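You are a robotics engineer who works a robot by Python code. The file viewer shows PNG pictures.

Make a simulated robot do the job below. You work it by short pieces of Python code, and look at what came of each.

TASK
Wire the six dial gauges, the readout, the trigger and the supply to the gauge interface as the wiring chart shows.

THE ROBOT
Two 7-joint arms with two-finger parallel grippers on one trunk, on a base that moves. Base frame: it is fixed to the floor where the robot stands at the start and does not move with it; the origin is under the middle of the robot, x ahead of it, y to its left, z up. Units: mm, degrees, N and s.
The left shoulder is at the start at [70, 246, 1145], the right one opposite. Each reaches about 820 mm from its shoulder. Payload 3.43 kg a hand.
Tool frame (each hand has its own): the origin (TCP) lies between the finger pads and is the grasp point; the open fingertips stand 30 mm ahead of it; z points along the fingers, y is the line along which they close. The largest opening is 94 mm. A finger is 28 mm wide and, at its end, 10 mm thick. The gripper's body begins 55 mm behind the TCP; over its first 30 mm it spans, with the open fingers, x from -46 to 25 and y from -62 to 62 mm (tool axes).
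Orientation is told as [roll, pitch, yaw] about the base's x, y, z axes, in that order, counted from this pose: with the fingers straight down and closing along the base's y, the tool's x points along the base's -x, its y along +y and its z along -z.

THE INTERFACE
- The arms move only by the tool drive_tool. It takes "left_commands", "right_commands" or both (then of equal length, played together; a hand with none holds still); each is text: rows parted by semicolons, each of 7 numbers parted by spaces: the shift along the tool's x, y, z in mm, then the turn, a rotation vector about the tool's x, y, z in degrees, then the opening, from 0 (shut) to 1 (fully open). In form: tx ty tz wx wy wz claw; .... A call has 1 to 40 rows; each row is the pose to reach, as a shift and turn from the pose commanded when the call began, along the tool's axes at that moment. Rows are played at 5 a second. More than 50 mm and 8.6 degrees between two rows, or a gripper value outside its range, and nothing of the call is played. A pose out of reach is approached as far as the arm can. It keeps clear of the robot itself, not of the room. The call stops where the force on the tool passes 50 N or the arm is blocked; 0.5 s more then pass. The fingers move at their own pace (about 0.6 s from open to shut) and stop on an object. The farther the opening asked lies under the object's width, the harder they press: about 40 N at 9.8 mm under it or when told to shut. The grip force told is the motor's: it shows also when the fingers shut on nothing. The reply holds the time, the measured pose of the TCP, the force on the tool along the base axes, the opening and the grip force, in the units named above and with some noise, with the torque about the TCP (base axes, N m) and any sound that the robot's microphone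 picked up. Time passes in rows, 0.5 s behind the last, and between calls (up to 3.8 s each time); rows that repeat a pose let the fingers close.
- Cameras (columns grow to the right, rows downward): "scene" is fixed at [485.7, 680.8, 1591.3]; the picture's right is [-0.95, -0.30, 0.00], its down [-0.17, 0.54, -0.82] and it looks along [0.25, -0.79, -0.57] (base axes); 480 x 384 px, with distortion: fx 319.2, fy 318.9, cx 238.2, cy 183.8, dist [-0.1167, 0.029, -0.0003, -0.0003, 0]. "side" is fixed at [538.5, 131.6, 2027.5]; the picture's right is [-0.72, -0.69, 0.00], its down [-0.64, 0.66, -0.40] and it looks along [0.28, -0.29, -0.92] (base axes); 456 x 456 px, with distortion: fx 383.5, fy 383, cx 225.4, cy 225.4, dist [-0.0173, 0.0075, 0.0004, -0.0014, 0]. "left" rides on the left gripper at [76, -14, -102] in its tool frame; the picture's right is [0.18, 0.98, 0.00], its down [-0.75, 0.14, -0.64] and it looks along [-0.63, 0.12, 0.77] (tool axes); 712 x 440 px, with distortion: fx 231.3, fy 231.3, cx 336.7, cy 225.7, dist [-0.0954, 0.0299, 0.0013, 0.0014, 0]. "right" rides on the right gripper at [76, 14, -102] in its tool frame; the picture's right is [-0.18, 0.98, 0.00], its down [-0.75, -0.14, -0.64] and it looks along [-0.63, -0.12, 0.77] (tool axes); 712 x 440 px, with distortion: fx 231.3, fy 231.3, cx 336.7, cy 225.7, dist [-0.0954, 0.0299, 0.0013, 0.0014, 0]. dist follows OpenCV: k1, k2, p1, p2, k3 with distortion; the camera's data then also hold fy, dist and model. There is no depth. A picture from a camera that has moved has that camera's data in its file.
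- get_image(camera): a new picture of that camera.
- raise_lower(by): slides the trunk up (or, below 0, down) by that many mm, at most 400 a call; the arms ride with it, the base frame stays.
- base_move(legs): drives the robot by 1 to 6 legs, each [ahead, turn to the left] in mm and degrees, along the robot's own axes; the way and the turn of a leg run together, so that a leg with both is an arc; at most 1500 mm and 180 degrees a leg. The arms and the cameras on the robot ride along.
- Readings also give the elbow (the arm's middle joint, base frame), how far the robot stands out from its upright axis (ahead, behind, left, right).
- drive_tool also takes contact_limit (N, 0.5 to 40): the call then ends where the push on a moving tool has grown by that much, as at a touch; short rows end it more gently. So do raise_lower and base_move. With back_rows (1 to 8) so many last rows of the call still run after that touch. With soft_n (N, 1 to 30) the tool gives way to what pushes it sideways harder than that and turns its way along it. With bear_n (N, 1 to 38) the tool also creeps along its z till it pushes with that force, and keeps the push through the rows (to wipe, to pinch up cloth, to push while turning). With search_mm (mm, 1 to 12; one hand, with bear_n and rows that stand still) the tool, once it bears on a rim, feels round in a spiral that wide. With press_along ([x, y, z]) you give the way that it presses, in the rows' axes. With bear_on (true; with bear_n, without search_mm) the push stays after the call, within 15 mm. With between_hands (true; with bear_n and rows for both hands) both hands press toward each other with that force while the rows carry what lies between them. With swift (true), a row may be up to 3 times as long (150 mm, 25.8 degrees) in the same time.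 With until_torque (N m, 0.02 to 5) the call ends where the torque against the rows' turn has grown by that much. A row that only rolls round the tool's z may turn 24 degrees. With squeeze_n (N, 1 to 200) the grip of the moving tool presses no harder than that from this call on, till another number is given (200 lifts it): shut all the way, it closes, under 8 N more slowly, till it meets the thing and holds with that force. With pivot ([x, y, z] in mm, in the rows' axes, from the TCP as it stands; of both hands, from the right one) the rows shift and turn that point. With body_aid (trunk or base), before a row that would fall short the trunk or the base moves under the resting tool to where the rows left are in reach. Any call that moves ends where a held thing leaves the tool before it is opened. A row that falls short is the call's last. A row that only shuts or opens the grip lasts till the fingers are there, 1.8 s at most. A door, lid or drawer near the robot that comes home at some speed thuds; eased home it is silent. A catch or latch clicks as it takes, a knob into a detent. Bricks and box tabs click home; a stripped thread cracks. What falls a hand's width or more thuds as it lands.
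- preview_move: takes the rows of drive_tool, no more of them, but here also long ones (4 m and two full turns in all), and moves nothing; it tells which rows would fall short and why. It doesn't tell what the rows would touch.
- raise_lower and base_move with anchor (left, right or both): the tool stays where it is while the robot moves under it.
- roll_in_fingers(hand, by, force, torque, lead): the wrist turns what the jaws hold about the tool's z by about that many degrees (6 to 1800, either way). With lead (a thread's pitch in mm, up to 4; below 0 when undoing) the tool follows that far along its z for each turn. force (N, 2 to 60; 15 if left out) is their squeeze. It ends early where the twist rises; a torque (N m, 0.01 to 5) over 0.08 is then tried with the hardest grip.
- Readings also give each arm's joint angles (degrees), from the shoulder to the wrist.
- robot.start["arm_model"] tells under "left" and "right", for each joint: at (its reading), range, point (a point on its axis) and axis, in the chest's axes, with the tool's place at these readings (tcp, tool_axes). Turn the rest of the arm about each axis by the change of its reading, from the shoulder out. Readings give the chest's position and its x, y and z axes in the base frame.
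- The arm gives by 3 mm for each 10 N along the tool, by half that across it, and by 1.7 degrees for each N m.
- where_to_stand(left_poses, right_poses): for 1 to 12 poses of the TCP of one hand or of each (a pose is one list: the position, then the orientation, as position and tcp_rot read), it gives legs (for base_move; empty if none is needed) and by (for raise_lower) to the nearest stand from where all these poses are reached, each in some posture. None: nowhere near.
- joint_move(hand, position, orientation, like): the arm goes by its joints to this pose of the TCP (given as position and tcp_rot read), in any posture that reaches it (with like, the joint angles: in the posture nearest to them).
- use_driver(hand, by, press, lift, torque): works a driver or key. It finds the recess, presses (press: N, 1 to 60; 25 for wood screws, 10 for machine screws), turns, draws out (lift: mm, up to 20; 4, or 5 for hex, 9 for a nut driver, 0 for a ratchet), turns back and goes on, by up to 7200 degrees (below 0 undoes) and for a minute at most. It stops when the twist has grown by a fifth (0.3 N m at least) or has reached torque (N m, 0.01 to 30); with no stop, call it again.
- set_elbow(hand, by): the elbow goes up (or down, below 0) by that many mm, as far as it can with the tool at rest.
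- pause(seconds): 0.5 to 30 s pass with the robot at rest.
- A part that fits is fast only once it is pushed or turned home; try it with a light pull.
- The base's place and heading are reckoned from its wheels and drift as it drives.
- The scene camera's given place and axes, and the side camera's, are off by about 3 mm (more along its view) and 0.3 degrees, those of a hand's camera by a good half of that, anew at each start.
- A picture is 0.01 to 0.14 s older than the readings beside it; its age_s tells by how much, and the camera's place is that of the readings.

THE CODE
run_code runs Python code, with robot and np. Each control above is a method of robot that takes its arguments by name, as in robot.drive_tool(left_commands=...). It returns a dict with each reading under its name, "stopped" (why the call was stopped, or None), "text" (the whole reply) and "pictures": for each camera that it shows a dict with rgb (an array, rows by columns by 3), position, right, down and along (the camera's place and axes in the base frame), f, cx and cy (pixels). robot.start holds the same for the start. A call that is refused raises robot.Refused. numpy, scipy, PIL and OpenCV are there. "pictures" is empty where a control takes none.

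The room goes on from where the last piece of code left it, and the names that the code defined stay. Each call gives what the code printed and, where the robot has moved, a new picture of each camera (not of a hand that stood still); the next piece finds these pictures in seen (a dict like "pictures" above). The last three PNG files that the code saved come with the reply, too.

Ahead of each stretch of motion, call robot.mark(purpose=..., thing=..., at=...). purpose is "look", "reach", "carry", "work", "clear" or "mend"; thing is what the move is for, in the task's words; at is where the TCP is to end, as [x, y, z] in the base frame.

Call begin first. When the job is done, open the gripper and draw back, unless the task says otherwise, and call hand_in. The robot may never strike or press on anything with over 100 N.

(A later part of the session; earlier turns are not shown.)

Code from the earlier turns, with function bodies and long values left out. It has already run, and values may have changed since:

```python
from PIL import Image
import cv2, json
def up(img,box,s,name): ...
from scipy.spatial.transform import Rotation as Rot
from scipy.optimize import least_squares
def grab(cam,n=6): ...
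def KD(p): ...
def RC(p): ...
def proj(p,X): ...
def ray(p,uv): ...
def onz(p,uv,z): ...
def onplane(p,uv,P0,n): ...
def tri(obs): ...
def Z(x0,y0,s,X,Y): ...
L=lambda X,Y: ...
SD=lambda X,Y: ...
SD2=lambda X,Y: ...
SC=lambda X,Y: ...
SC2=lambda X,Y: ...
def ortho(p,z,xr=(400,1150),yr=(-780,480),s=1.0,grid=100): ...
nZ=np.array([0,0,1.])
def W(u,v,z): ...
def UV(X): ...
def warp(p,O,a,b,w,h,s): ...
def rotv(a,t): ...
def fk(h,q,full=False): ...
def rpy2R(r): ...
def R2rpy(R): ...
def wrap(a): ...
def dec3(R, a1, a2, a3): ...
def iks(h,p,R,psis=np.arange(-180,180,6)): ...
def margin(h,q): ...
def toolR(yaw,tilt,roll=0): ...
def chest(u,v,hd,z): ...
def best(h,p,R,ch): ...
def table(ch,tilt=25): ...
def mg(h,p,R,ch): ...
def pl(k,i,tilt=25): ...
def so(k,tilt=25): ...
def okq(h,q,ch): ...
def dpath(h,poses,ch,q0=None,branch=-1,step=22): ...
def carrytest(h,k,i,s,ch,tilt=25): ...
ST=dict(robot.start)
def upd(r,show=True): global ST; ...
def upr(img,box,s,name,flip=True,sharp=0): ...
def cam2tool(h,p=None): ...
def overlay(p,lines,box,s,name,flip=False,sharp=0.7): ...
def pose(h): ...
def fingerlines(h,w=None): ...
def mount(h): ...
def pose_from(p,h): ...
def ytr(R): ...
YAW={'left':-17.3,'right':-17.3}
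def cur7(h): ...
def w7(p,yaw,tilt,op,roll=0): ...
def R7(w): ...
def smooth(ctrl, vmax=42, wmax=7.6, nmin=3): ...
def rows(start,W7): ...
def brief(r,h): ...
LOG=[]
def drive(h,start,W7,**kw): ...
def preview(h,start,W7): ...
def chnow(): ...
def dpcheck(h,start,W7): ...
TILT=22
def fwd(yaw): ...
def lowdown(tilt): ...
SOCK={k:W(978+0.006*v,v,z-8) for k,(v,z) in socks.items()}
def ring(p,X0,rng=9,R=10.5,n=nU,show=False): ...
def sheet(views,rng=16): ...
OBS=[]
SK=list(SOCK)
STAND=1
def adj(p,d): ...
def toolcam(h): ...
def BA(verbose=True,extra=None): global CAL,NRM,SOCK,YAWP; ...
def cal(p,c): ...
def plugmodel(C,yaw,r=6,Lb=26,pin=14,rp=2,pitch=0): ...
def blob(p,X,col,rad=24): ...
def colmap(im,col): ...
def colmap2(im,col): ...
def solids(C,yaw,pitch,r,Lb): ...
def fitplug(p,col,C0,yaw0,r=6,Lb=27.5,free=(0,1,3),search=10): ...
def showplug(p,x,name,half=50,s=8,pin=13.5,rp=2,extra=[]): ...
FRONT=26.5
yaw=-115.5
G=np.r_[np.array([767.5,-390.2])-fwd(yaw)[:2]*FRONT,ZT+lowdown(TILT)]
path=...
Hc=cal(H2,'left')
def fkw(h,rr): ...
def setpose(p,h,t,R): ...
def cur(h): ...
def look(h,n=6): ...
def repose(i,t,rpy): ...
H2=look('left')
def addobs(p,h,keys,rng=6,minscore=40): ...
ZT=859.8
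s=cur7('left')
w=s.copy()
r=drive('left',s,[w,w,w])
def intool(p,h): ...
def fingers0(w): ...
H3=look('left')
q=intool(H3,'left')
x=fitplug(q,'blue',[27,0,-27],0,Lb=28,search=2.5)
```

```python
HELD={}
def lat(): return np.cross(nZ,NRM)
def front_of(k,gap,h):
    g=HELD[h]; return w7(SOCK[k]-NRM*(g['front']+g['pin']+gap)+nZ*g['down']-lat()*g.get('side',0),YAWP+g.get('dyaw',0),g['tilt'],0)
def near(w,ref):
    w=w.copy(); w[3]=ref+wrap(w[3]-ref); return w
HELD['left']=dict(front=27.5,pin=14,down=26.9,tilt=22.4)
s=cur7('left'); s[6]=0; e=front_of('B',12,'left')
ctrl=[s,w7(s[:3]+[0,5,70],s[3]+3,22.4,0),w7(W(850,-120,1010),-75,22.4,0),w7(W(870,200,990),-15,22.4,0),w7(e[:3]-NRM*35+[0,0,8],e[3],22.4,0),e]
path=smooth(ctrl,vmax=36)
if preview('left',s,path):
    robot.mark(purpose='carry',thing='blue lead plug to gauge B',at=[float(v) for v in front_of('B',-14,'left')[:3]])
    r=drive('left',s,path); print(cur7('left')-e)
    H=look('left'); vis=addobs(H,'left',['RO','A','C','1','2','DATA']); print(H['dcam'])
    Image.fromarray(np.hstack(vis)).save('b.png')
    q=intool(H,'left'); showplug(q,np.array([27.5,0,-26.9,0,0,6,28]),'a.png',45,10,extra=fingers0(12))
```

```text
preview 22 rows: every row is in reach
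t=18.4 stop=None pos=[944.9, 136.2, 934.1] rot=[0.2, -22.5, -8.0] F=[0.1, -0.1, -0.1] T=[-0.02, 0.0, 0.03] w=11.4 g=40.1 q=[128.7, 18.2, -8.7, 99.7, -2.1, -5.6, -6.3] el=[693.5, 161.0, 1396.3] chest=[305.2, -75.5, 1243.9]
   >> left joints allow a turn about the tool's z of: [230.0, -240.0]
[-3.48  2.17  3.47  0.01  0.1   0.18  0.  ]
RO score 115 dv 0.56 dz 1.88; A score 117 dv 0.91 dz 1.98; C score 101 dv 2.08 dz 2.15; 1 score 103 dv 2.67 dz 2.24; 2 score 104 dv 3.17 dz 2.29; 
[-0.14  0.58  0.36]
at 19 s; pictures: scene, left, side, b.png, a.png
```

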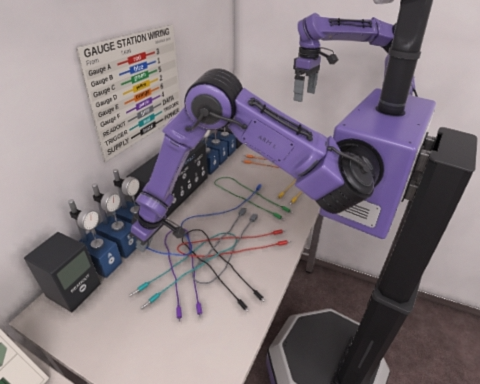

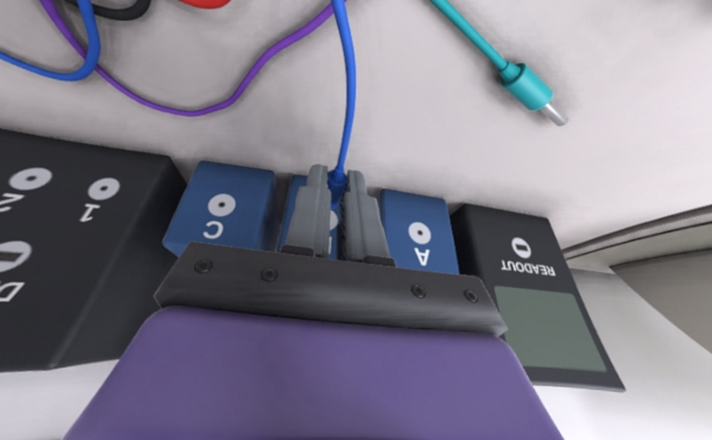

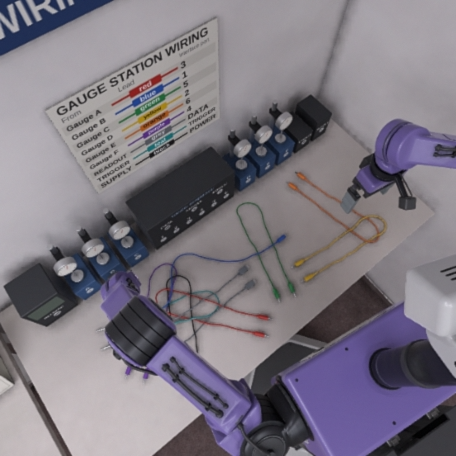

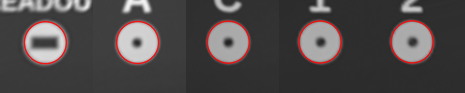

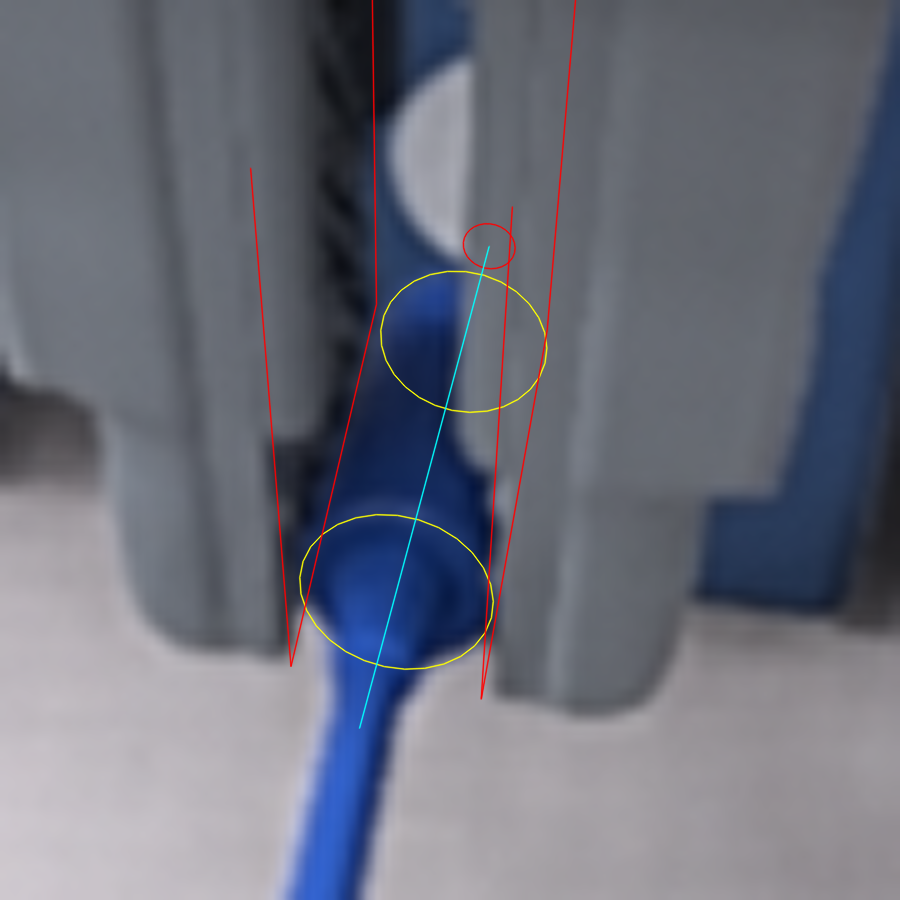

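```python
LAY={'RO':(500,0),'A':(390,0),'B':(305,0),'C':(220,0),'1':(125,0),'2':(75,0),'3':(25,0),'4':(-25,0),'5':(-75,0),'6':(-125,0),'D':(-220,0),'E':(-305,0),'F':(-390,0),'T':(-475,0),'S':(-560,0),'DATA':(100,60),'TRIG':(0,60),'PWR':(-100,60)}
print('fk',fkw('left',ST)[0],'target',e[:3]); BA()
def nominal():
    global SOCK
    O=np.mean([SOCK[k]-lat()*LAY[k][0]-nZ*LAY[k][1] for k in SK],0)
    print('layout residual',np.array([(SOCK[k]-O)@lat()-LAY[k][0] for k in SK]))
    SOCK={k:O+lat()*LAY[k][0]+nZ*LAY[k][1] for k in SK}
nominal()
def locate(p,h,k0,keys,rng=7,minscore=45,name=None,sig=(2,3,3,.15)):
    q=cal(p,h); ob={};vis=[]
    for k in keys:
        r_=ring(q,SOCK[k],rng,n=NRM)
        if r_:
            v=r_['vis'].copy(); cv2.putText(v,f"{k} {r_['score']:.0f}",(1,v.shape[0]-3),0,.4,(255,255,0),1); vis.append(v)
            if r_['score']>minscore and not r_['edge']: ob[k]=r_['uv']
    X=np.array([SOCK[k] for k in ob])-SOCK[k0]; U=np.array(list(ob.values())); B=np.array([NRM,lat(),nZ])
    f=lambda d:np.r_[((proj(q,X@rotv(nZ,np.radians(d[3])).T+SOCK[k0]+d[:3]@B)-U)/.3).ravel(),d/sig]
    so=least_squares(f,np.zeros(4),loss='soft_l1'); sd=np.sqrt(np.diag(np.linalg.inv(so.jac.T@so.jac)))
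    print('locate',k0,'from',list(ob),'du dv dz dyaw',so.x,'sd',sd,'res px',so.fun[:-4]*.3)
    if name: Image.fromarray(np.hstack(vis)).save(name)
    return SOCK[k0]+so.x[:3]@B,so.x[3]
def aim(h,X,gap,dyaw=0):
    g=HELD[h]; w=w7(X-NRM*(g['front']+g['pin']+gap)+nZ*g['down']-lat()*g.get('side',0),YAWP+dyaw,g['tilt'],0); return near(w,YAW[h])
def tiperr(h,X):
    g=HELD[h]; t,R=pose(h); tip=t+R@toolR(0,g['tilt']).T@np.array([g['front']+g['pin'],g.get('side',0),-g['down']]); d=tip-X
    return np.array([d@NRM,d@lat(),d[2]])
XB,dy=locate(H,'left','B',['RO','A','C','1','2']); print(tiperr('left',XB))
s=cur7('left'); e=aim('left',XB,3); e[:3]+=ST['left_position']-H['tcp'][0]
r=drive('left',s,[s+(e-s)*t for t in (.6,1,1)]); print('tip in/left/up',tiperr('left',XB))
H=look('left'); XB,dy=locate(H,'left','B',['RO','A','C','1','2']); print(tiperr('left',XB))
overlay(cal(H,'left'),[(XB+10.5*(np.cos(np.linspace(0,6.3,40))[:,None]*lat()+np.sin(np.linspace(0,6.3,40))[:,None]*nZ),(0,255,0)),(XB,(0,255,0))],(290,150,380,240),10,'a.png',flip=True);
```

```text
fk [944.6  137.48 932.32] target [948.38 134.03 930.63]
rms 0.46649848043445247 pan [-3.5  -0.59  2.63  2.44] sd [0.4  0.06 0.54 0.63] stands [4.52 2.1  0.05] finger [-0.11  0.81 -0.09]
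left [ 1.62 -0.   -0.92  0.14 -0.08 -0.04]
right [-0.8   0.74  1.5   0.1  -0.1  -0.01]
side [ 0.83  0.01 -1.14  0.14 -0.03 -0.03]
scene [-0.12  1.53 -4.92  0.15  0.02  0.05]
left sd [0.2  0.3  0.43 0.08 0.07 0.05] right sd [0.24 0.32 0.54 0.08 0.07 0.06]
view [0.26 0.76 0.13 0.04 0.05 0.02]
{'RO': 460.7, 'A': 350.8, 'B': 265.7, 'C': 180.8, '1': 85.9, '2': 35.9, '3': -14.0, '4': -63.8, '5': -113.9, '6': -163.9, 'D': -258.8, 'E': -343.5, 'F': -428.4, 'T': -513.4, 'S': -598.7, 'DATA': 61.1, 'TRIG': -39.0, 'PWR': -138.7}
layout residual [-0.44 -0.31 -0.37 -0.34 -0.21 -0.15 -0.07  0.05  0.04  0.02  0.08  0.36  0.52  0.49  0.24 -0.03 -0.07  0.19]
locate B from ['RO', 'A', 'C', '1', '2'] du dv dz dyaw [0.43 0.13 0.83 0.04] sd [0.16 0.18 0.12 0.06] res px [-0.07 -0.08  0.05 -0.04  0.09  0.01 -0.    0.04 -0.06  0.03]
[-16.59   0.14   1.84]
t=19.8 stop=None pos=[957.9, 133.4, 932.3] rot=[0.2, -22.5, -8.0] F=[-0.3, 0.2, 0.2] T=[0.01, -0.02, 0.01] w=11.4 g=39.9 q=[127.0, 18.0, -7.9, 96.4, -1.5, -7.4, -5.6] el=[697.9, 156.3, 1386.8] chest=[305.1, -75.3, 1243.9]
   >> left joints allow a turn about the tool's z of: [230.0, -240.0]
tip in/left/up [-3.32 -0.83  0.04]
locate B from ['RO', 'A', 'C', '1'] du dv dz dyaw [1.2  0.34 0.49 0.07] sd [0.16 0.17 0.14 0.07] res px [-0.05 -0.03  0.05  0.01  0.05  0.03 -0.05 -0.02]
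[-4.09 -1.04  0.38]
at 20 s; pictures: scene, left, side, a.png
```

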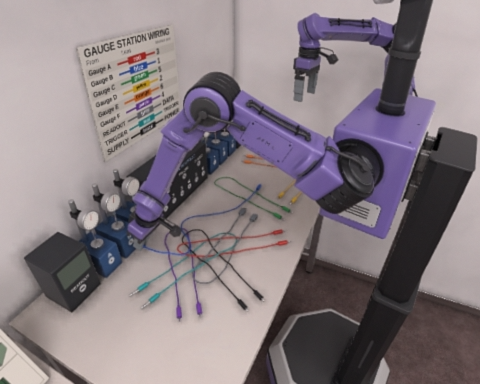

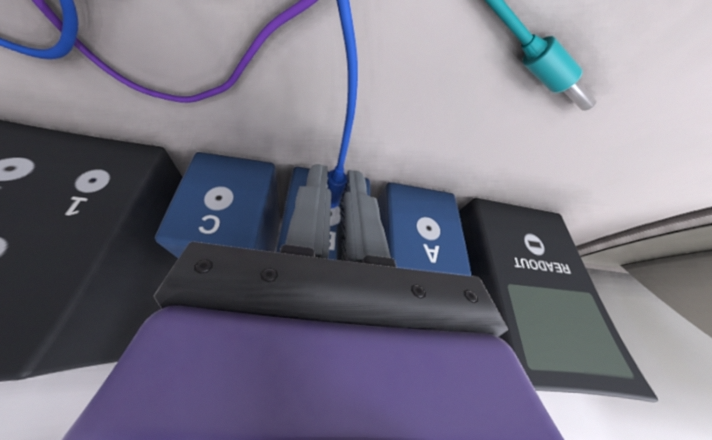

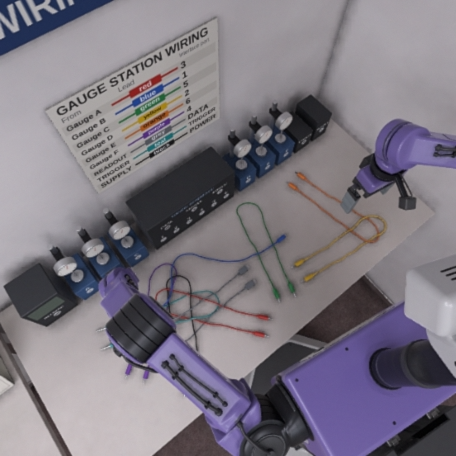

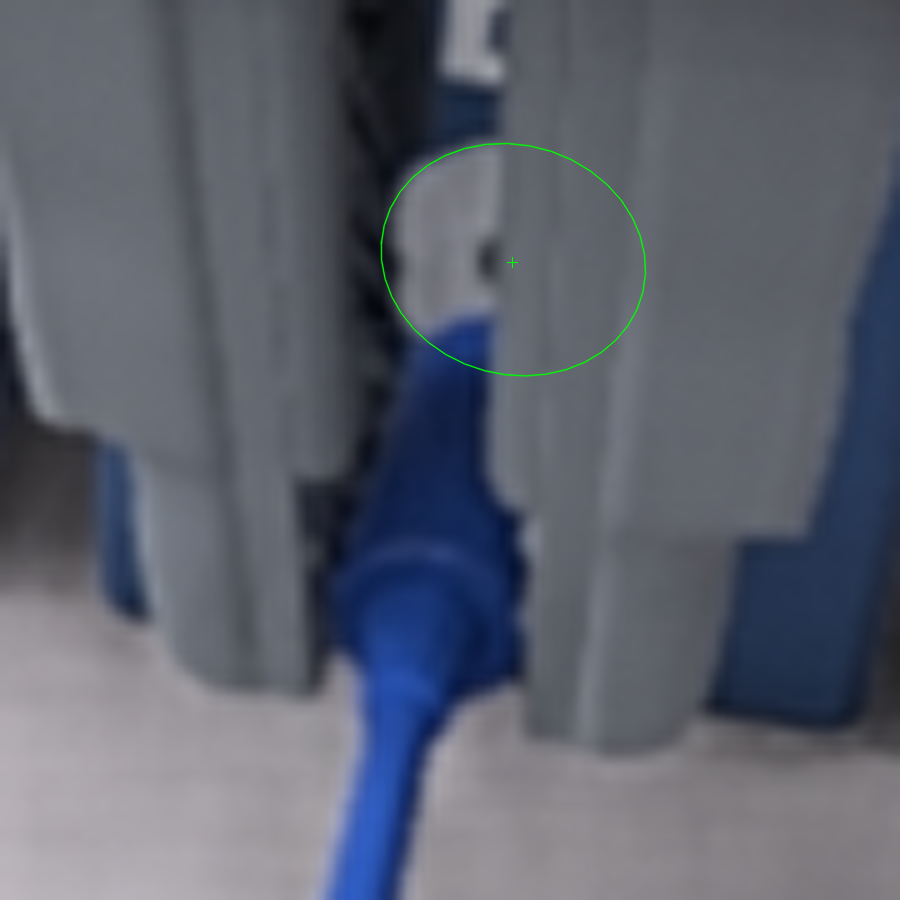

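```python
def press(h,X,bear=15,search=3,n=3):
    s=cur7(h); s[6]=0; d=R7(s).T@NRM
    kw=dict(bear_n=bear,press_along=[float(v) for v in d])
    if search: kw['search_mm']=search
    r=drive(h,s,[s]*n,**kw); print('tip in/left/up',tiperr(h,X)); return r
robot.mark(purpose='work',thing='blue lead plug into gauge B',at=[float(v) for v in aim('left',XB,-14)[:3]])
r=press('left',XB)
H=look('left'); q=intool(H,'left'); showplug(q,np.array([27.5,0,-26.9,0,0,6,28]),'a.png',45,10,extra=fingers0(12))
XB2,dy=locate(H,'left','B',['RO','A','C','1']); print(tiperr('left',XB2))
```

```text
t=23.7 stop=stopped in row 3 (left hand): it sank and bears again, or is held from two sides; the commanded pose is now the measured one pos=[972.5, 132.6, 933.3] rot=[0.7, -20.3, -7.7] F=[-4.3, 1.7, 0.7] T=[0.02, 0.07, -0.04] w=11.4 g=39.6 q=[124.8, 16.7, -7.7, 91.1, 0.7, -13.9, -2.9] el=[701.8, 149.1, 1377.6] chest=[303.8, -75.4, 1245.3]
   >> left joints allow a turn about the tool's z of: [230.0, -220.0] | the left tool went since the first touch: [5.3, -1.1, 1.2] | stopped in row 3 (left hand): it sank and bears again, or is held from two sides; the commanded pose is now the measured one
tip in/left/up [ 9.41  0.76 -0.19]
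locate B from ['RO', 'A', 'C', '1'] du dv dz dyaw [ 1.52  0.68 -0.34  0.03] sd [0.14 0.16 0.13 0.06] res px [-0.05 -0.06  0.05 -0.02  0.07  0.02 -0.07  0.04]
[9.08 0.42 0.65]
at 24 s; pictures: scene, left, side, a.png
```

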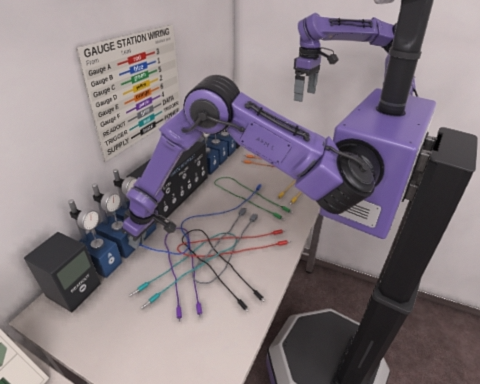

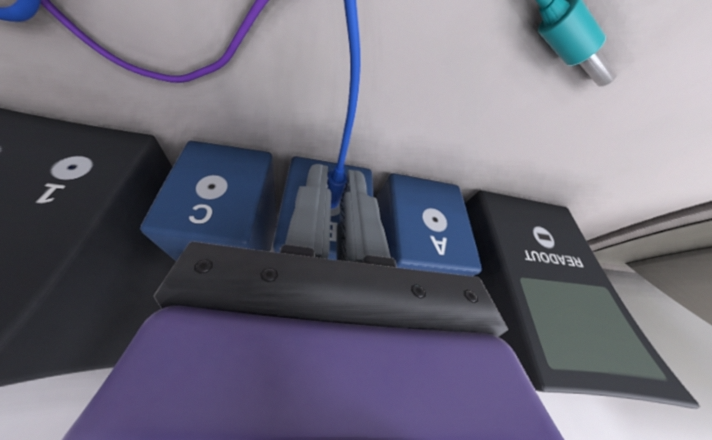

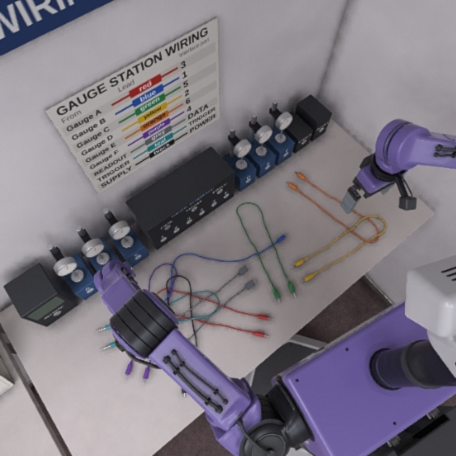

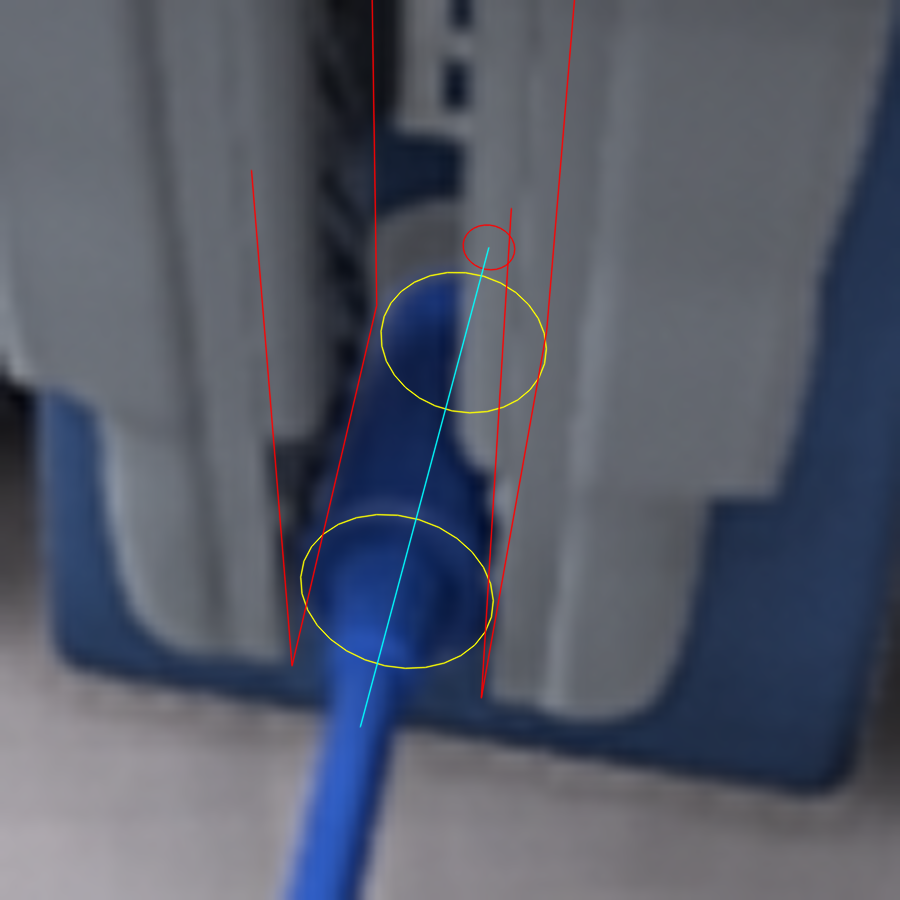

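```python
print('fk',fkw('left',ST))
def plugpt(h,w,f=None):
    g=HELD[h]; return w[:3]+R7(w)@toolR(0,g['tilt']).T@np.array([g['front'] if f is None else f,g.get('side',0),-g['down']])
def about(h,w,P,yaw,tilt,roll=0,op=0):
    """pose with the plug's front face at P"""
    w2=w7(np.zeros(3),yaw,tilt,op,roll); w2=near(w2,w[3]); w2[:3]=P-plugpt(h,w2); return w2
s=cur7('left'); s[6]=0; P0=plugpt('left',s)
path=[about('left',s,P0+NRM*d,YAWP,t,rl) for d,t,rl in [(0,21.5,.4),(1,22.6,.2),(2.5,23,.2),(4,23.3,.2),(5.5,23.6,.2),(7,23.9,.2),(8.5,24.2,.2),(10,24.4,.2),(10,24.4,.2)]]
r=drive('left',s,path,contact_limit=22); print(tiperr('left',XB2))
H=look('left'); q=intool(H,'left'); showplug(q,np.array([27.5,0,-26.9,0,0,6,28]),'a.png',45,10,extra=fingers0(12))
XB2,dy=locate(H,'left','B',['RO','A','C','1']); print(tiperr('left',XB2))
```

```text
fk (array([970.66, 132.22, 933.82]), (np.float64(-7.53356003605971), np.float64(20.247301407428516), np.float64(0.6761816764290819)))
t=25.6 stop=None pos=[975.7, 132.0, 930.5] rot=[0.0, -23.7, -8.0] F=[-14.2, 2.3, 2.8] T=[0.0, 0.3, -0.01] w=11.4 g=39.6 q=[124.4, 18.6, -6.8, 91.7, -1.0, -9.0, -5.5] el=[706.8, 156.5, 1375.5] chest=[303.3, -75.2, 1243.7]
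   >> left joints allow a turn about the tool's z of: [230.0, -230.0] | heard: snap
[13.95 -0.43  0.29]
locate B from ['RO', 'A', 'C', '1'] du dv dz dyaw [ 1.42 -0.13 -0.8   0.03] sd [0.13 0.16 0.13 0.06] res px [ 0.06  0.12 -0.05  0.04 -0.06 -0.04  0.05 -0.08]
[14.06  0.37  0.75]
at 26 s; pictures: scene, left, side, a.png
```

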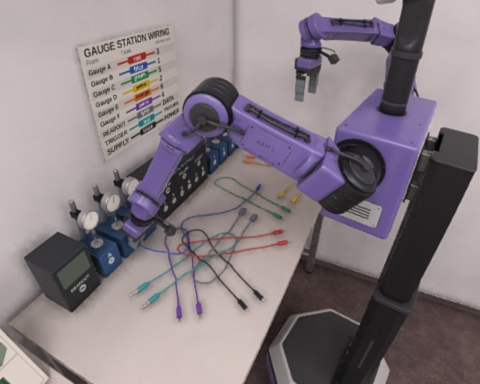

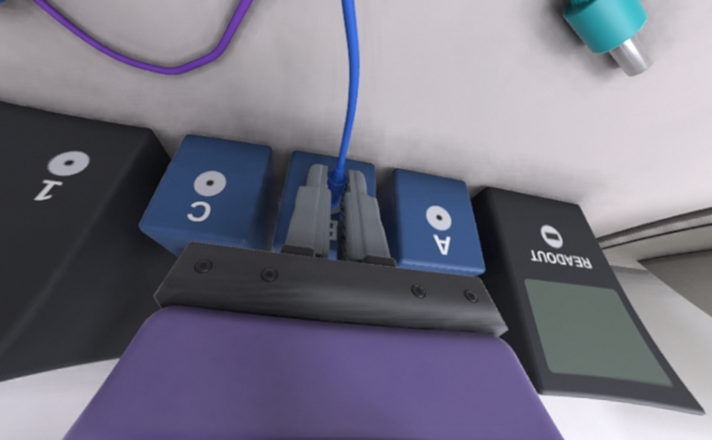

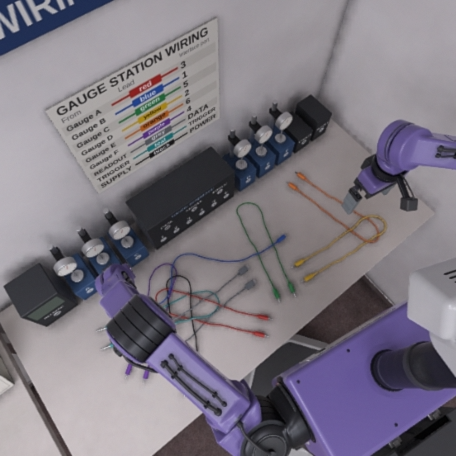

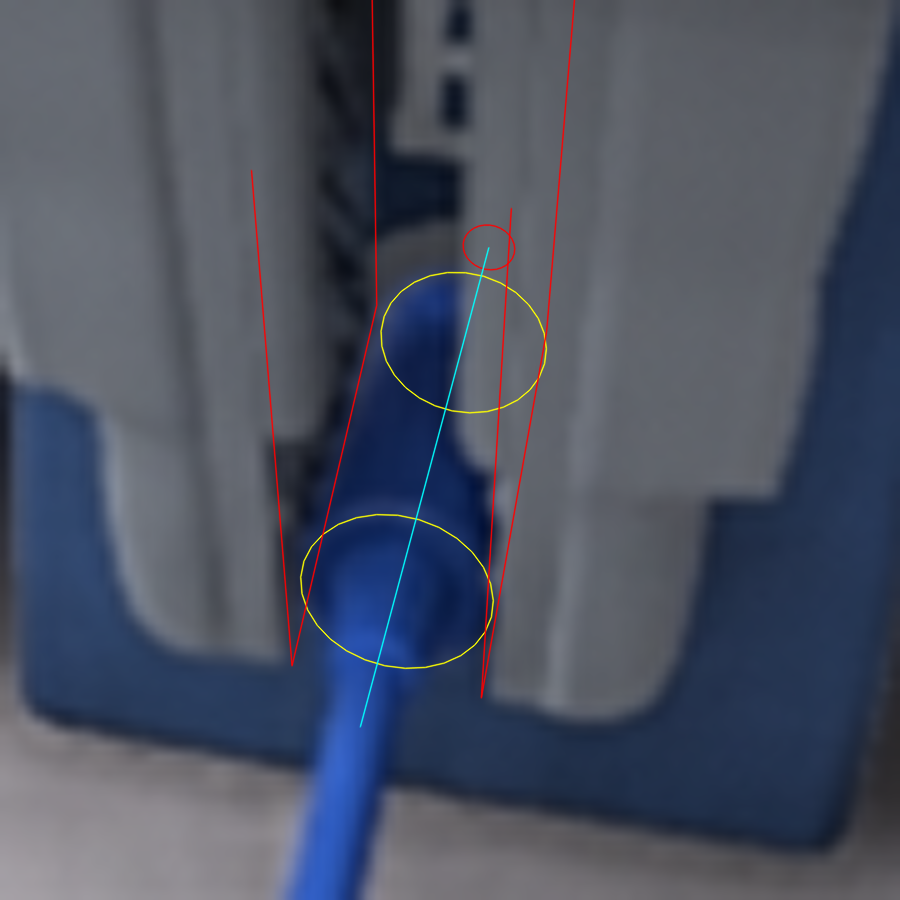

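```python
def tug(h,cmd,X,pull=1.5):
    """cmd: the pose last commanded; draw it back to a little behind the seat"""
    m=cur7(h); P=plugpt(h,m); Pc=plugpt(h,cmd); over=(Pc-P)@NRM; g=HELD[h]; F=np.array(ST[h+'_contact_force'])
    side=(P-Pc)-NRM*((P-Pc)@NRM)
    e=about(h,cmd,Pc-NRM*(over+pull)+side*.5,cmd[3],g['tilt'],0); 
    d0=tiperr(h,X)[0]; print('over',over,'side',side)
    r=drive(h,cmd,[cmd+(e-cmd)*t for t in (.6,1,1,1)]); F=np.array(r[h+'_contact_force']); print('pull N',F@NRM,'depth',d0,'->',tiperr(h,X)[0]); return e
robot.mark(purpose='work',thing='light pull on the blue plug in gauge B',at=ST['left_position'])
c=tug('left',path[-1],XB2); print(ST['text'])
```

```text
over 5.136817535537501 side [-0.1  -0.71 -1.18]
t=26.5 stop=None pos=[976.2, 131.4, 932.3] rot=[-0.5, -22.5, -7.9] F=[-2.8, 1.0, 3.0] T=[-0.02, -0.07, 0.04] w=11.4 g=40.3 q=[124.8, 18.9, -6.7, 91.5, -0.7, -10.6, -5.2] el=[705.6, 159.2, 1377.7] chest=[304.3, -75.5, 1244.2]
   >> left joints allow a turn about the tool's z of: [230.0, -230.0]
pull N -2.9118277994165394 depth 14.06383188561998 -> 14.089583070233255
time: 26.5
left_position: [976.2, 131.4, 932.3]
left_tcp_rot: [-0.5, -22.5, -7.9]
left_contact_force: [-2.8, 1.0, 3.0]
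left_mean force: [-3.69, 0.7, 2.15]
left_wrist_torque: [-0.02, -0.07, 0.04]
left_gripper_width: 11.4
left_grasp_force: 40.3
left_joint angles: [124.8, 18.9, -6.7, 91.5, -0.7, -10.6, -5.2]
left_elbow: [705.6, 159.2, 1377.7]
right_position: [586.9, -392.7, 1257.7]
right_tcp_rot: [0.0, -0.1, -17.4]
right_contact_force: [-0.1, -0.5, 0.5]
right_mean force: [-0.2, 0.18, -0.07]
right_wrist_torque: [-0.03, -0.01, -0.01]
right_gripper_width: 94.0
right_grasp_force: 0.0
right_joint angles: [162.3, 55.2, 48.7, 121.8, -11.1, -112.9, 89.9]
right_elbow: [301.7, -567.6, 1414.1]
left joints allow a turn about the tool's z of: [230.0, -230.0]
trunk travel left (down, up): [-824.0, 16.0]
robot x, y, heading: [304.9, -75.6, -17.3]
stands out: [604.0, 272.0, 446.0, 549.0]
chest position: [304.3, -75.5, 1244.2]
chest axes: [[0.9548, -0.2972, 0.0008], [0.2972, 0.9548, 0.0002], [-0.0008, 0.0, 1.0]]
at 27 s; pictures: scene, side
```

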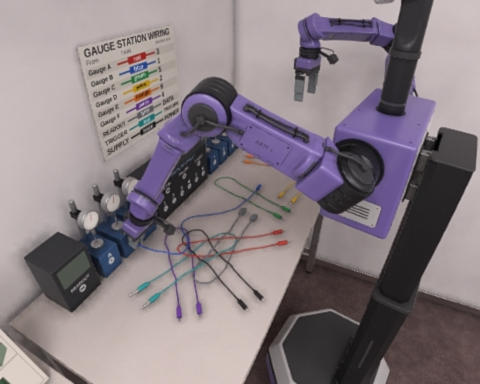

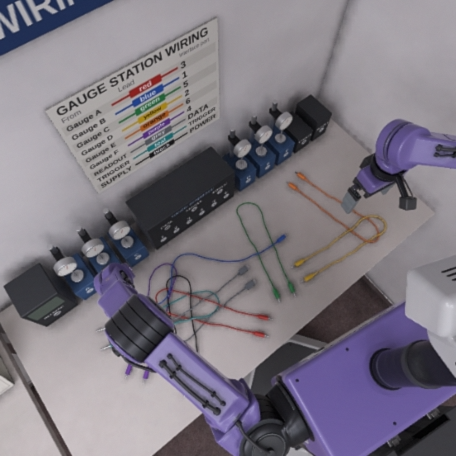

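```python
e=c.copy(); e[:3]+=-NRM*4.0+nZ*.8
r=drive('left',c,[c+(e-c)*t for t in (.6,1,1,1)]); print(r.get('left_mean force'),tiperr('left',XB2)); c=e
```

```text
t=27.5 stop=None pos=[976.0, 131.3, 932.1] rot=[0.0, -23.0, -7.9] F=[2.9, 1.7, 3.5] T=[-0.02, -0.21, 0.01] w=11.4 g=40.1 q=[125.0, 18.7, -6.9, 92.1, -0.9, -9.6, -5.3] el=[705.0, 157.9, 1377.6] chest=[306.3, -76.2, 1244.1]
   >> left joints allow a turn about the tool's z of: [230.0, -230.0]
[3.04, -0.35, 3.72] [14.14 -0.21  1.84]
at 28 s; pictures: scene, side
```

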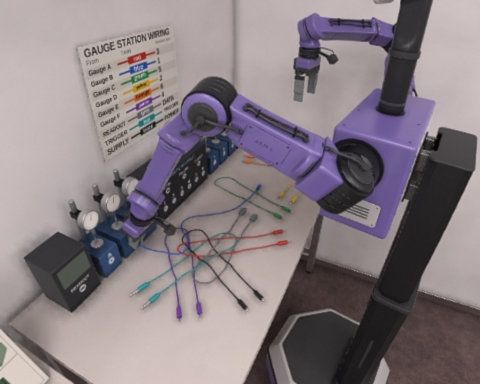

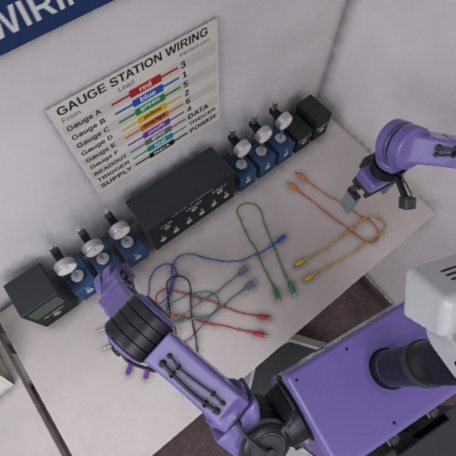

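```python
HOV=34
def grasp_pose(front,yaw,h,up=0,op=.3,F=None,tilt=None):
    tilt=tilt or TILT
    return w7(np.r_[np.array(front[:2])-fwd(yaw)[:2]*(F or FRONT),ZT+lowdown(tilt)+up],yaw,tilt,op)
def leave(h,op=.28):
    s=cur7(h); s[6]=0; o=s.copy(); o[6]=op; u=o.copy(); u[:3]+=-NRM*25+nZ*62; return s,o,u
def run(h,s,pre,ctrl,purpose,thing,at=None,vmax=42,**kw):
    path=np.array(list(pre)+list(smooth(ctrl,vmax=vmax)))
    if not preview(h,s,path): dpcheck(h,s,path); return None
    robot.mark(purpose=purpose,thing=thing,at=[round(float(v),1) for v in (path[-1][:3] if at is None else at)])
    r=drive(h,s,path,**kw); print('landed off by',cur7(h)[:6]-path[-1][:6]); return r
def seeplug(h,col,front,yaw,name='a.png',search=8,half=55,**kw):
    global HV
    HV=look(h); q=cal(HV,h); kw.setdefault('Lb',28); rr=kw.get('r',6)
    x=fitplug(q,col,[front[0],front[1],ZT+rr],yaw,search=search,**kw); print('plug',x)
    showplug(q,x,name,half,8); return x
s,o,u=leave('left'); g=grasp_pose((720,-369),-114,'left',HOV,.33)
r=run('left',s,[o],[o,u,w7(W(860,170,1020),-25,TILT,.33),w7(W(800,-150,1030),-95,TILT,.33),w7(g[:3]+[0,0,50],-114,TILT,.33),g],'reach','blue lead, second plug',at=g[:3]-[0,0,HOV])
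if r: x=seeplug('left','blue',(720,-369),-114)
```

```text
preview 22 rows: every row is in reach
t=33.1 stop=None pos=[725.4, -344.5, 928.7] rot=[-0.5, -22.4, -114.2] F=[0.8, 0.4, 0.2] T=[0.01, -0.01, 0.0] w=30.4 g=0.1 q=[106.3, -11.5, 41.9, 72.4, -17.0, -40.1, -42.0] el=[684.1, -17.3, 1302.2] chest=[306.2, -76.3, 1244.1]
   >> left joints allow a turn about the tool's z of: [160.0, -80.0]
landed off by [-5.38  0.29  1.84 -0.39  0.4  -0.46]
plug [ 700.91 -348.95  865.8  -132.97    0.      6.     28.  ]
at 33 s; pictures: scene, left, side, a.png
```

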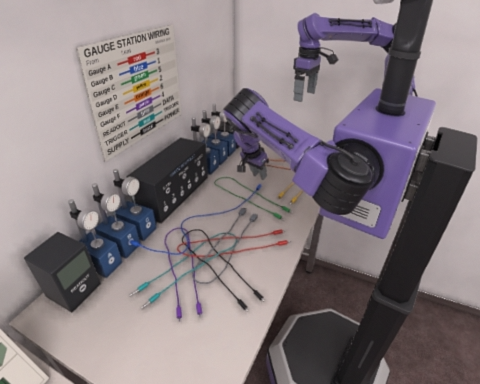

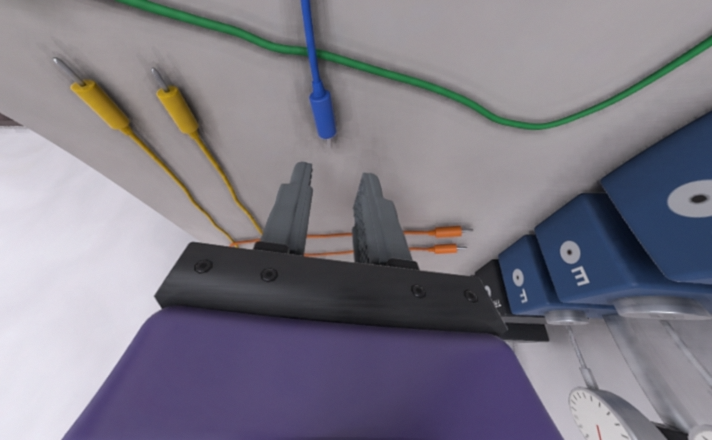

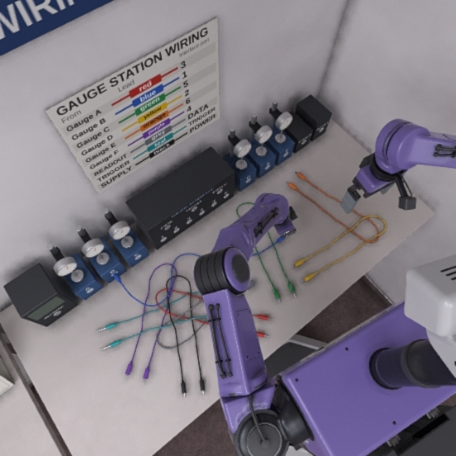

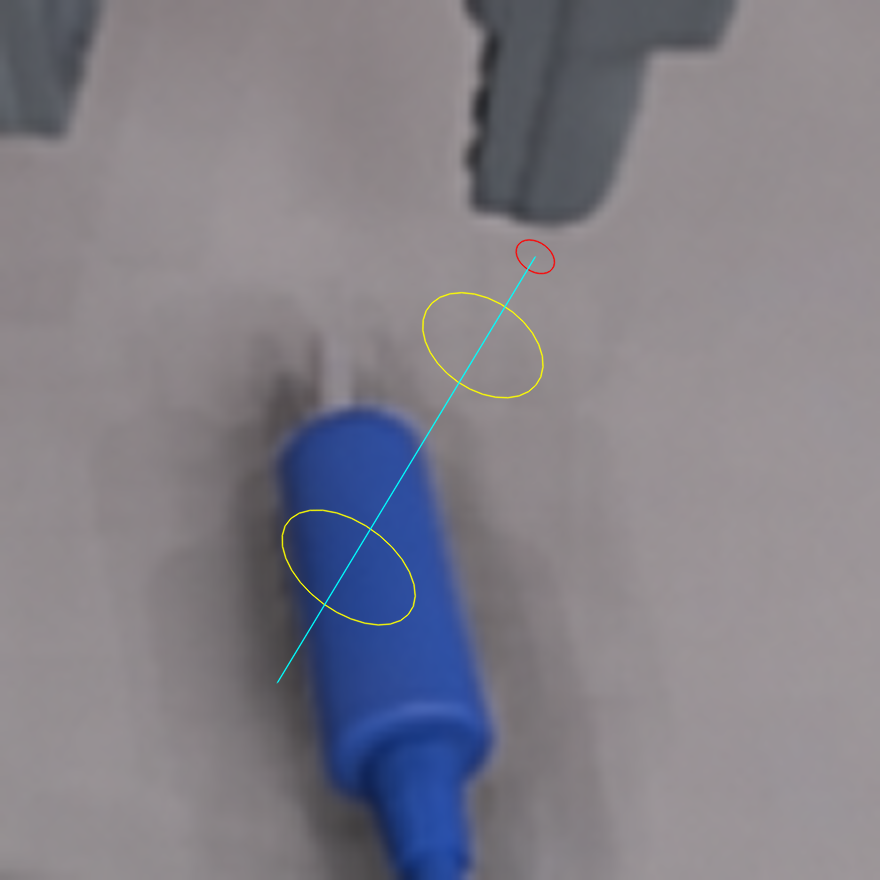

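```python
def orthoF(p,z,c,half,s):
    g=np.arange(-half*s,half*s+1)/s; YY,XX=np.meshgrid(c[1]-g,c[0]-g)
    X=np.stack([XX.ravel(),YY.ravel(),np.full(XX.size,z)],1); uv=proj(p,X); cc=(X-p['position'])@RC(p).T
    uv[(cc[:,2]<1)|(np.hypot(cc[:,0],cc[:,1])>2.4*cc[:,2])]=-10
    im=cv2.remap(p['f32'],uv[:,0].reshape(XX.shape).astype(np.float32),uv[:,1].reshape(XX.shape).astype(np.float32),cv2.INTER_LINEAR,borderValue=(140,135,135))
    return im,XX,YY
def findplug(p,col,c,half=70,r=6,Lb=28,yaw0=None):
    im,XX,YY=orthoF(p,ZT+r,c,half,1); M=colmap(im,col); M=M-np.median(M); M=np.clip(M/np.percentile(M,99.3),0,1).astype(np.float32); bs=(-1e9,)
    g=np.arange(-46,47); ky,kx=np.meshgrid(-g,-g)
    for yaw in (np.arange(-180,180,6) if yaw0 is None else yaw0+np.arange(-42,43,6)):
        a=kx*np.cos(np.radians(yaw))+ky*np.sin(np.radians(yaw)); b=np.abs(-kx*np.sin(np.radians(yaw))+ky*np.cos(np.radians(yaw)))
        K=((a<0)&(a>-Lb)&(b<r))*1.+((a<=-Lb)&(a>-Lb-16)&(b<2.5))*1.-((a>4)&(a<16)&(b<r))*1.-((a<0)&(a>-Lb-12)&(b>r+2)&(b<r+6))*.7
        C=cv2.filter2D(M,-1,K.astype(np.float32),borderType=cv2.BORDER_CONSTANT); i,j=np.unravel_index(C.argmax(),C.shape)
        if C[i,j]>bs[0]: bs=(C[i,j],XX[i,j],YY[i,j],yaw)
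    return np.array(bs[1:]),bs[0]
def seeplug(h,col,front,yaw,name='a.png',half=55,rng=55,new=True,**kw):
    global HV
    if new: HV=look(h)
    q=cal(HV,h); kw.setdefault('Lb',28); rr=kw.get('r',6)
    f,sc=findplug(q,col,np.array(front[:2])-fwd(yaw)[:2]*10,rng,rr,kw['Lb'],yaw)
    x=fitplug(q,col,[f[0],f[1],ZT+rr],f[2],search=5,**kw); print('plug',x)
    showplug(q,x,name,half,8); return x
x=seeplug('left','blue',(720,-369),-114,new=False)
def fixedview(names=('side','scene'),xr=(480,1030),yr=(-720,460),s=1.15):
    global FV
    FV={c:cal(grab(c,8),c) for c in names}
    for c in FV:
        FV[c]['position']=FV[c]['position']
    ims=[np.array(ortho(FV[c],ZT+6,xr,yr,s,50 if s>1.8 else 100)) for c in names]
    return Image.fromarray(np.vstack(ims))
fixedview().save('b.png')
```

```text
plug [ 716.67 -339.02  865.8   -97.16    0.      6.     28.  ]
at 33 s; pictures: a.png, b.png
```

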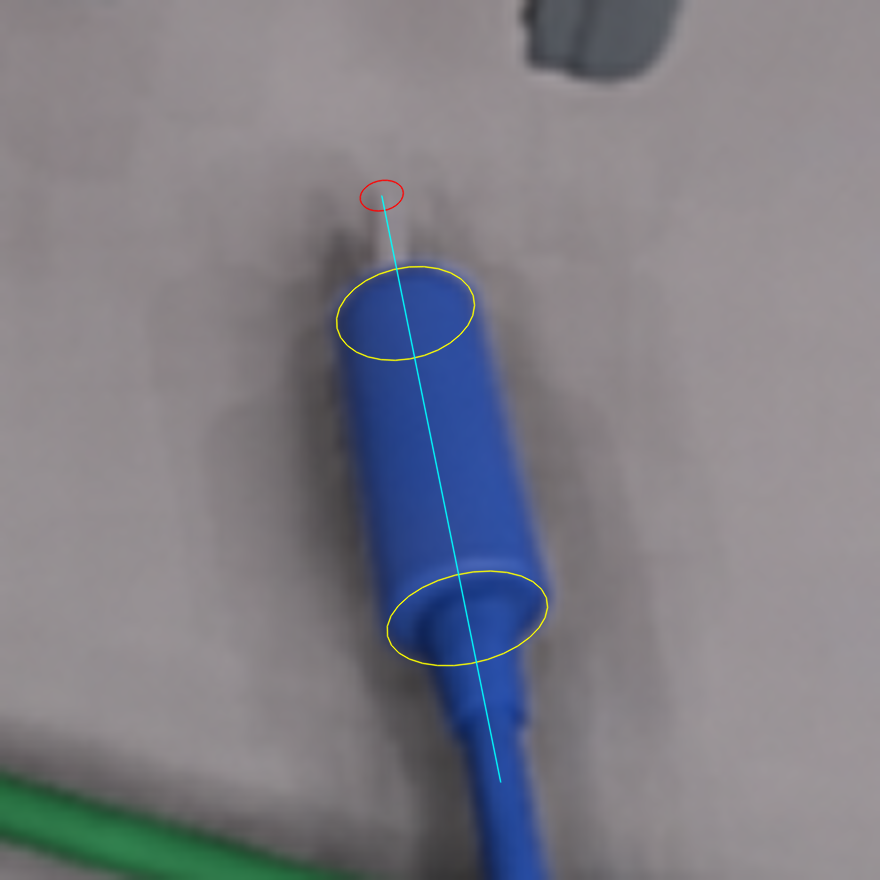

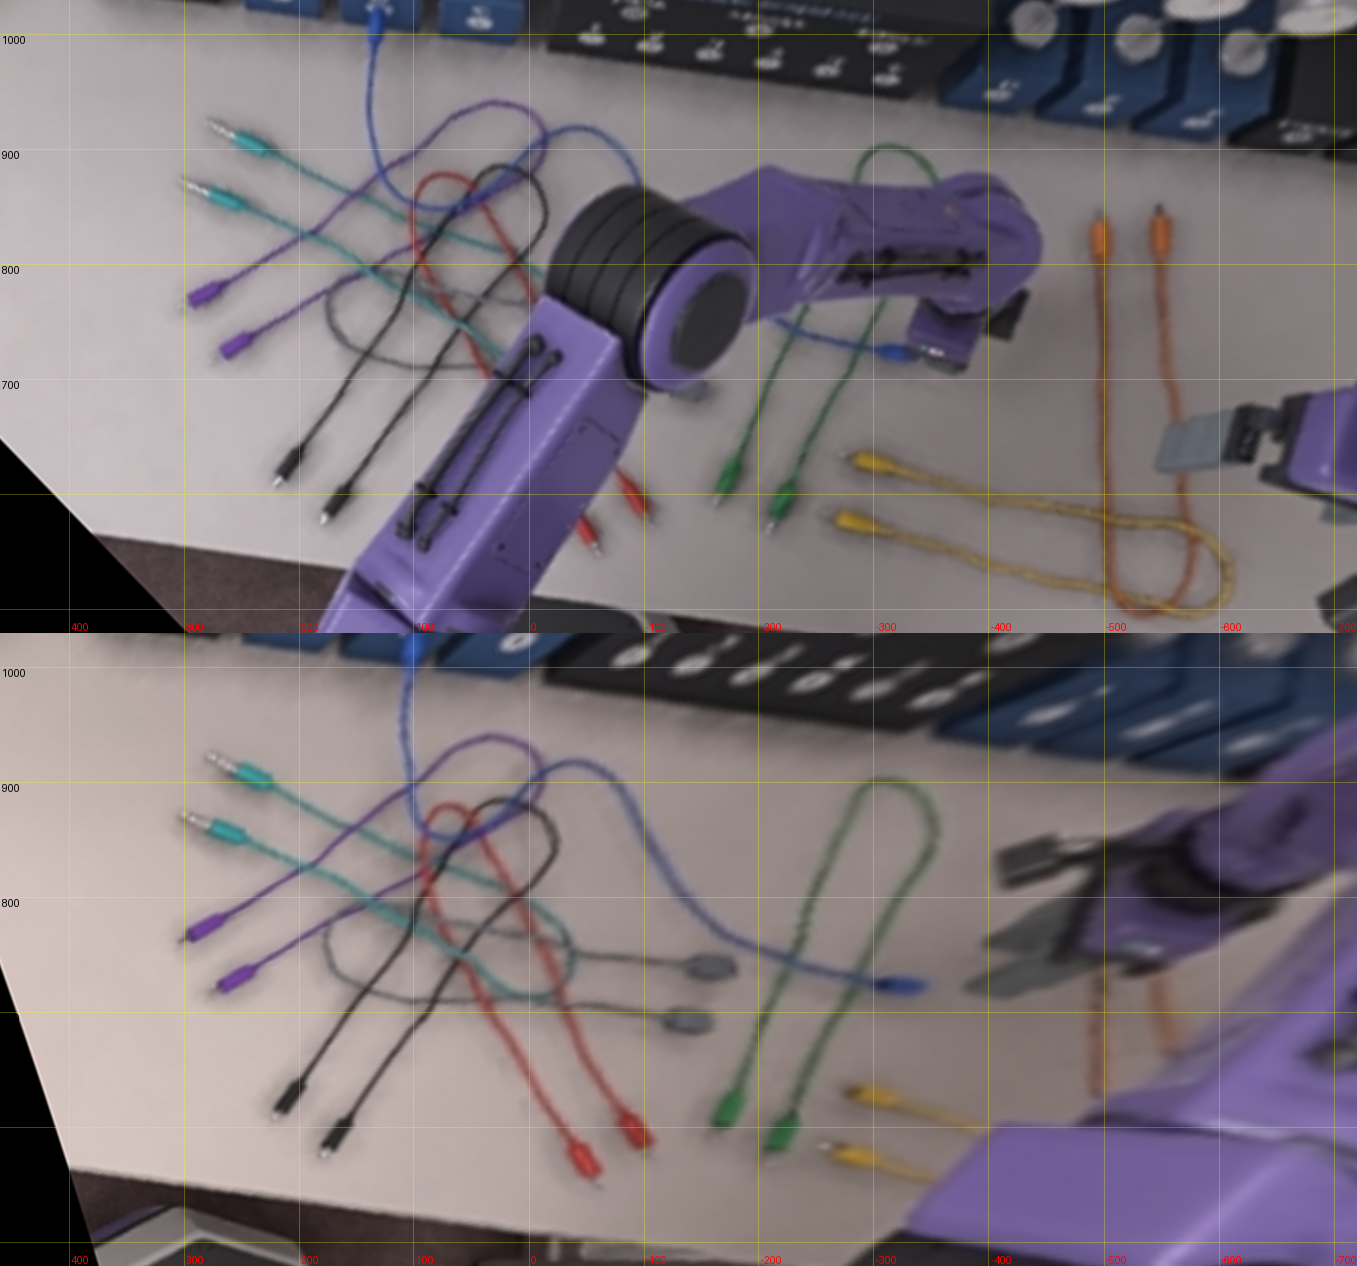

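```python
def down(h,col,x,op=.28,F=None,name='a.png',fit=True,**kw):
    s=cur7(h); G=near(grasp_pose(x[:2],x[3],h,0,op,F),s[3]); hh=s[2]-G[2]; path=[]
    for dz,t in [(hh*.8,.4),(hh*.58,.75),(hh*.38,.95),(hh*.2,1),(3.5,1),(1.7,1),(0,1),(-1.5,1),(-3,1),(-4.5,1)]:
        w=s+(G-s)*t; w[2]=G[2]+dz; path.append(w)
    robot.mark(purpose='reach',thing=col+' lead plug',at=[round(float(v),1) for v in G[:3]])
    r=drive(h,s,path,contact_limit=3); m=cur7(h); print('off',m[:6]-G[:6])
    if fit: return ingrasp(h,col,x,name,**kw)
def ingrasp(h,col,x,name='a.png',pin=14,**kw):
    global HV
    HV=look(h); q=cal(HV,h); m=cur7(h); kw.setdefault('Lb',28)
    x=fitplug(q,col,x[:3],x[3],search=3,**kw); d=x[:3]-HV['tcp'][0]; f=d@fwd(m[3]); sd=d@np.cross(nZ,fwd(m[3]))
    HELD[h]=dict(front=f+.4,pin=pin,down=lowdown(m[4])-kw.get('r',6),tilt=m[4]); print('in fingers: front',f,'side',sd,'dyaw',wrap(x[3]-m[3]),'z off',m[2]-lowdown(m[4])-ZT,HELD[h])
    showplug(q,x,name,55,8,pin=pin); return x
x=down('left','blue',x)
```

```text
t=36.4 stop=stopped in row 9 (left hand): the force on the tool changed by as much as was asked; the commanded pose now lies on the row's line, as far along as the tool got pos=[719.1, -310.2, 892.8] rot=[-0.1, -21.8, -96.7] F=[0.4, 0.2, 1.0] T=[0.0, -0.03, -0.03] w=26.3 g=0.4 q=[111.6, -15.2, 32.3, 84.0, -17.4, -20.2, -30.1] el=[671.8, -27.6, 1324.2] chest=[306.0, -76.1, 1244.0]
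   >> left joints allow a turn about the tool's z of: [180.0, -60.0] | stopped in row 9 (left hand): the force on the tool changed by as much as was asked; the commanded pose now lies on the row's line, as far along as the tool got
off [-0.87  2.52 -0.06  0.42 -0.2  -0.09]
in fingers: front 26.960772645468364 side 0.6994451499178129 dyaw -0.7842634163897912 z off -0.05372547978026887 {'front': np.float64(27.360772645468362), 'pin': 14, 'down': np.float64(27.053725479780283), 'tilt': np.float64(21.800030090360917)}
at 36 s; pictures: scene, left, side, a.png
```

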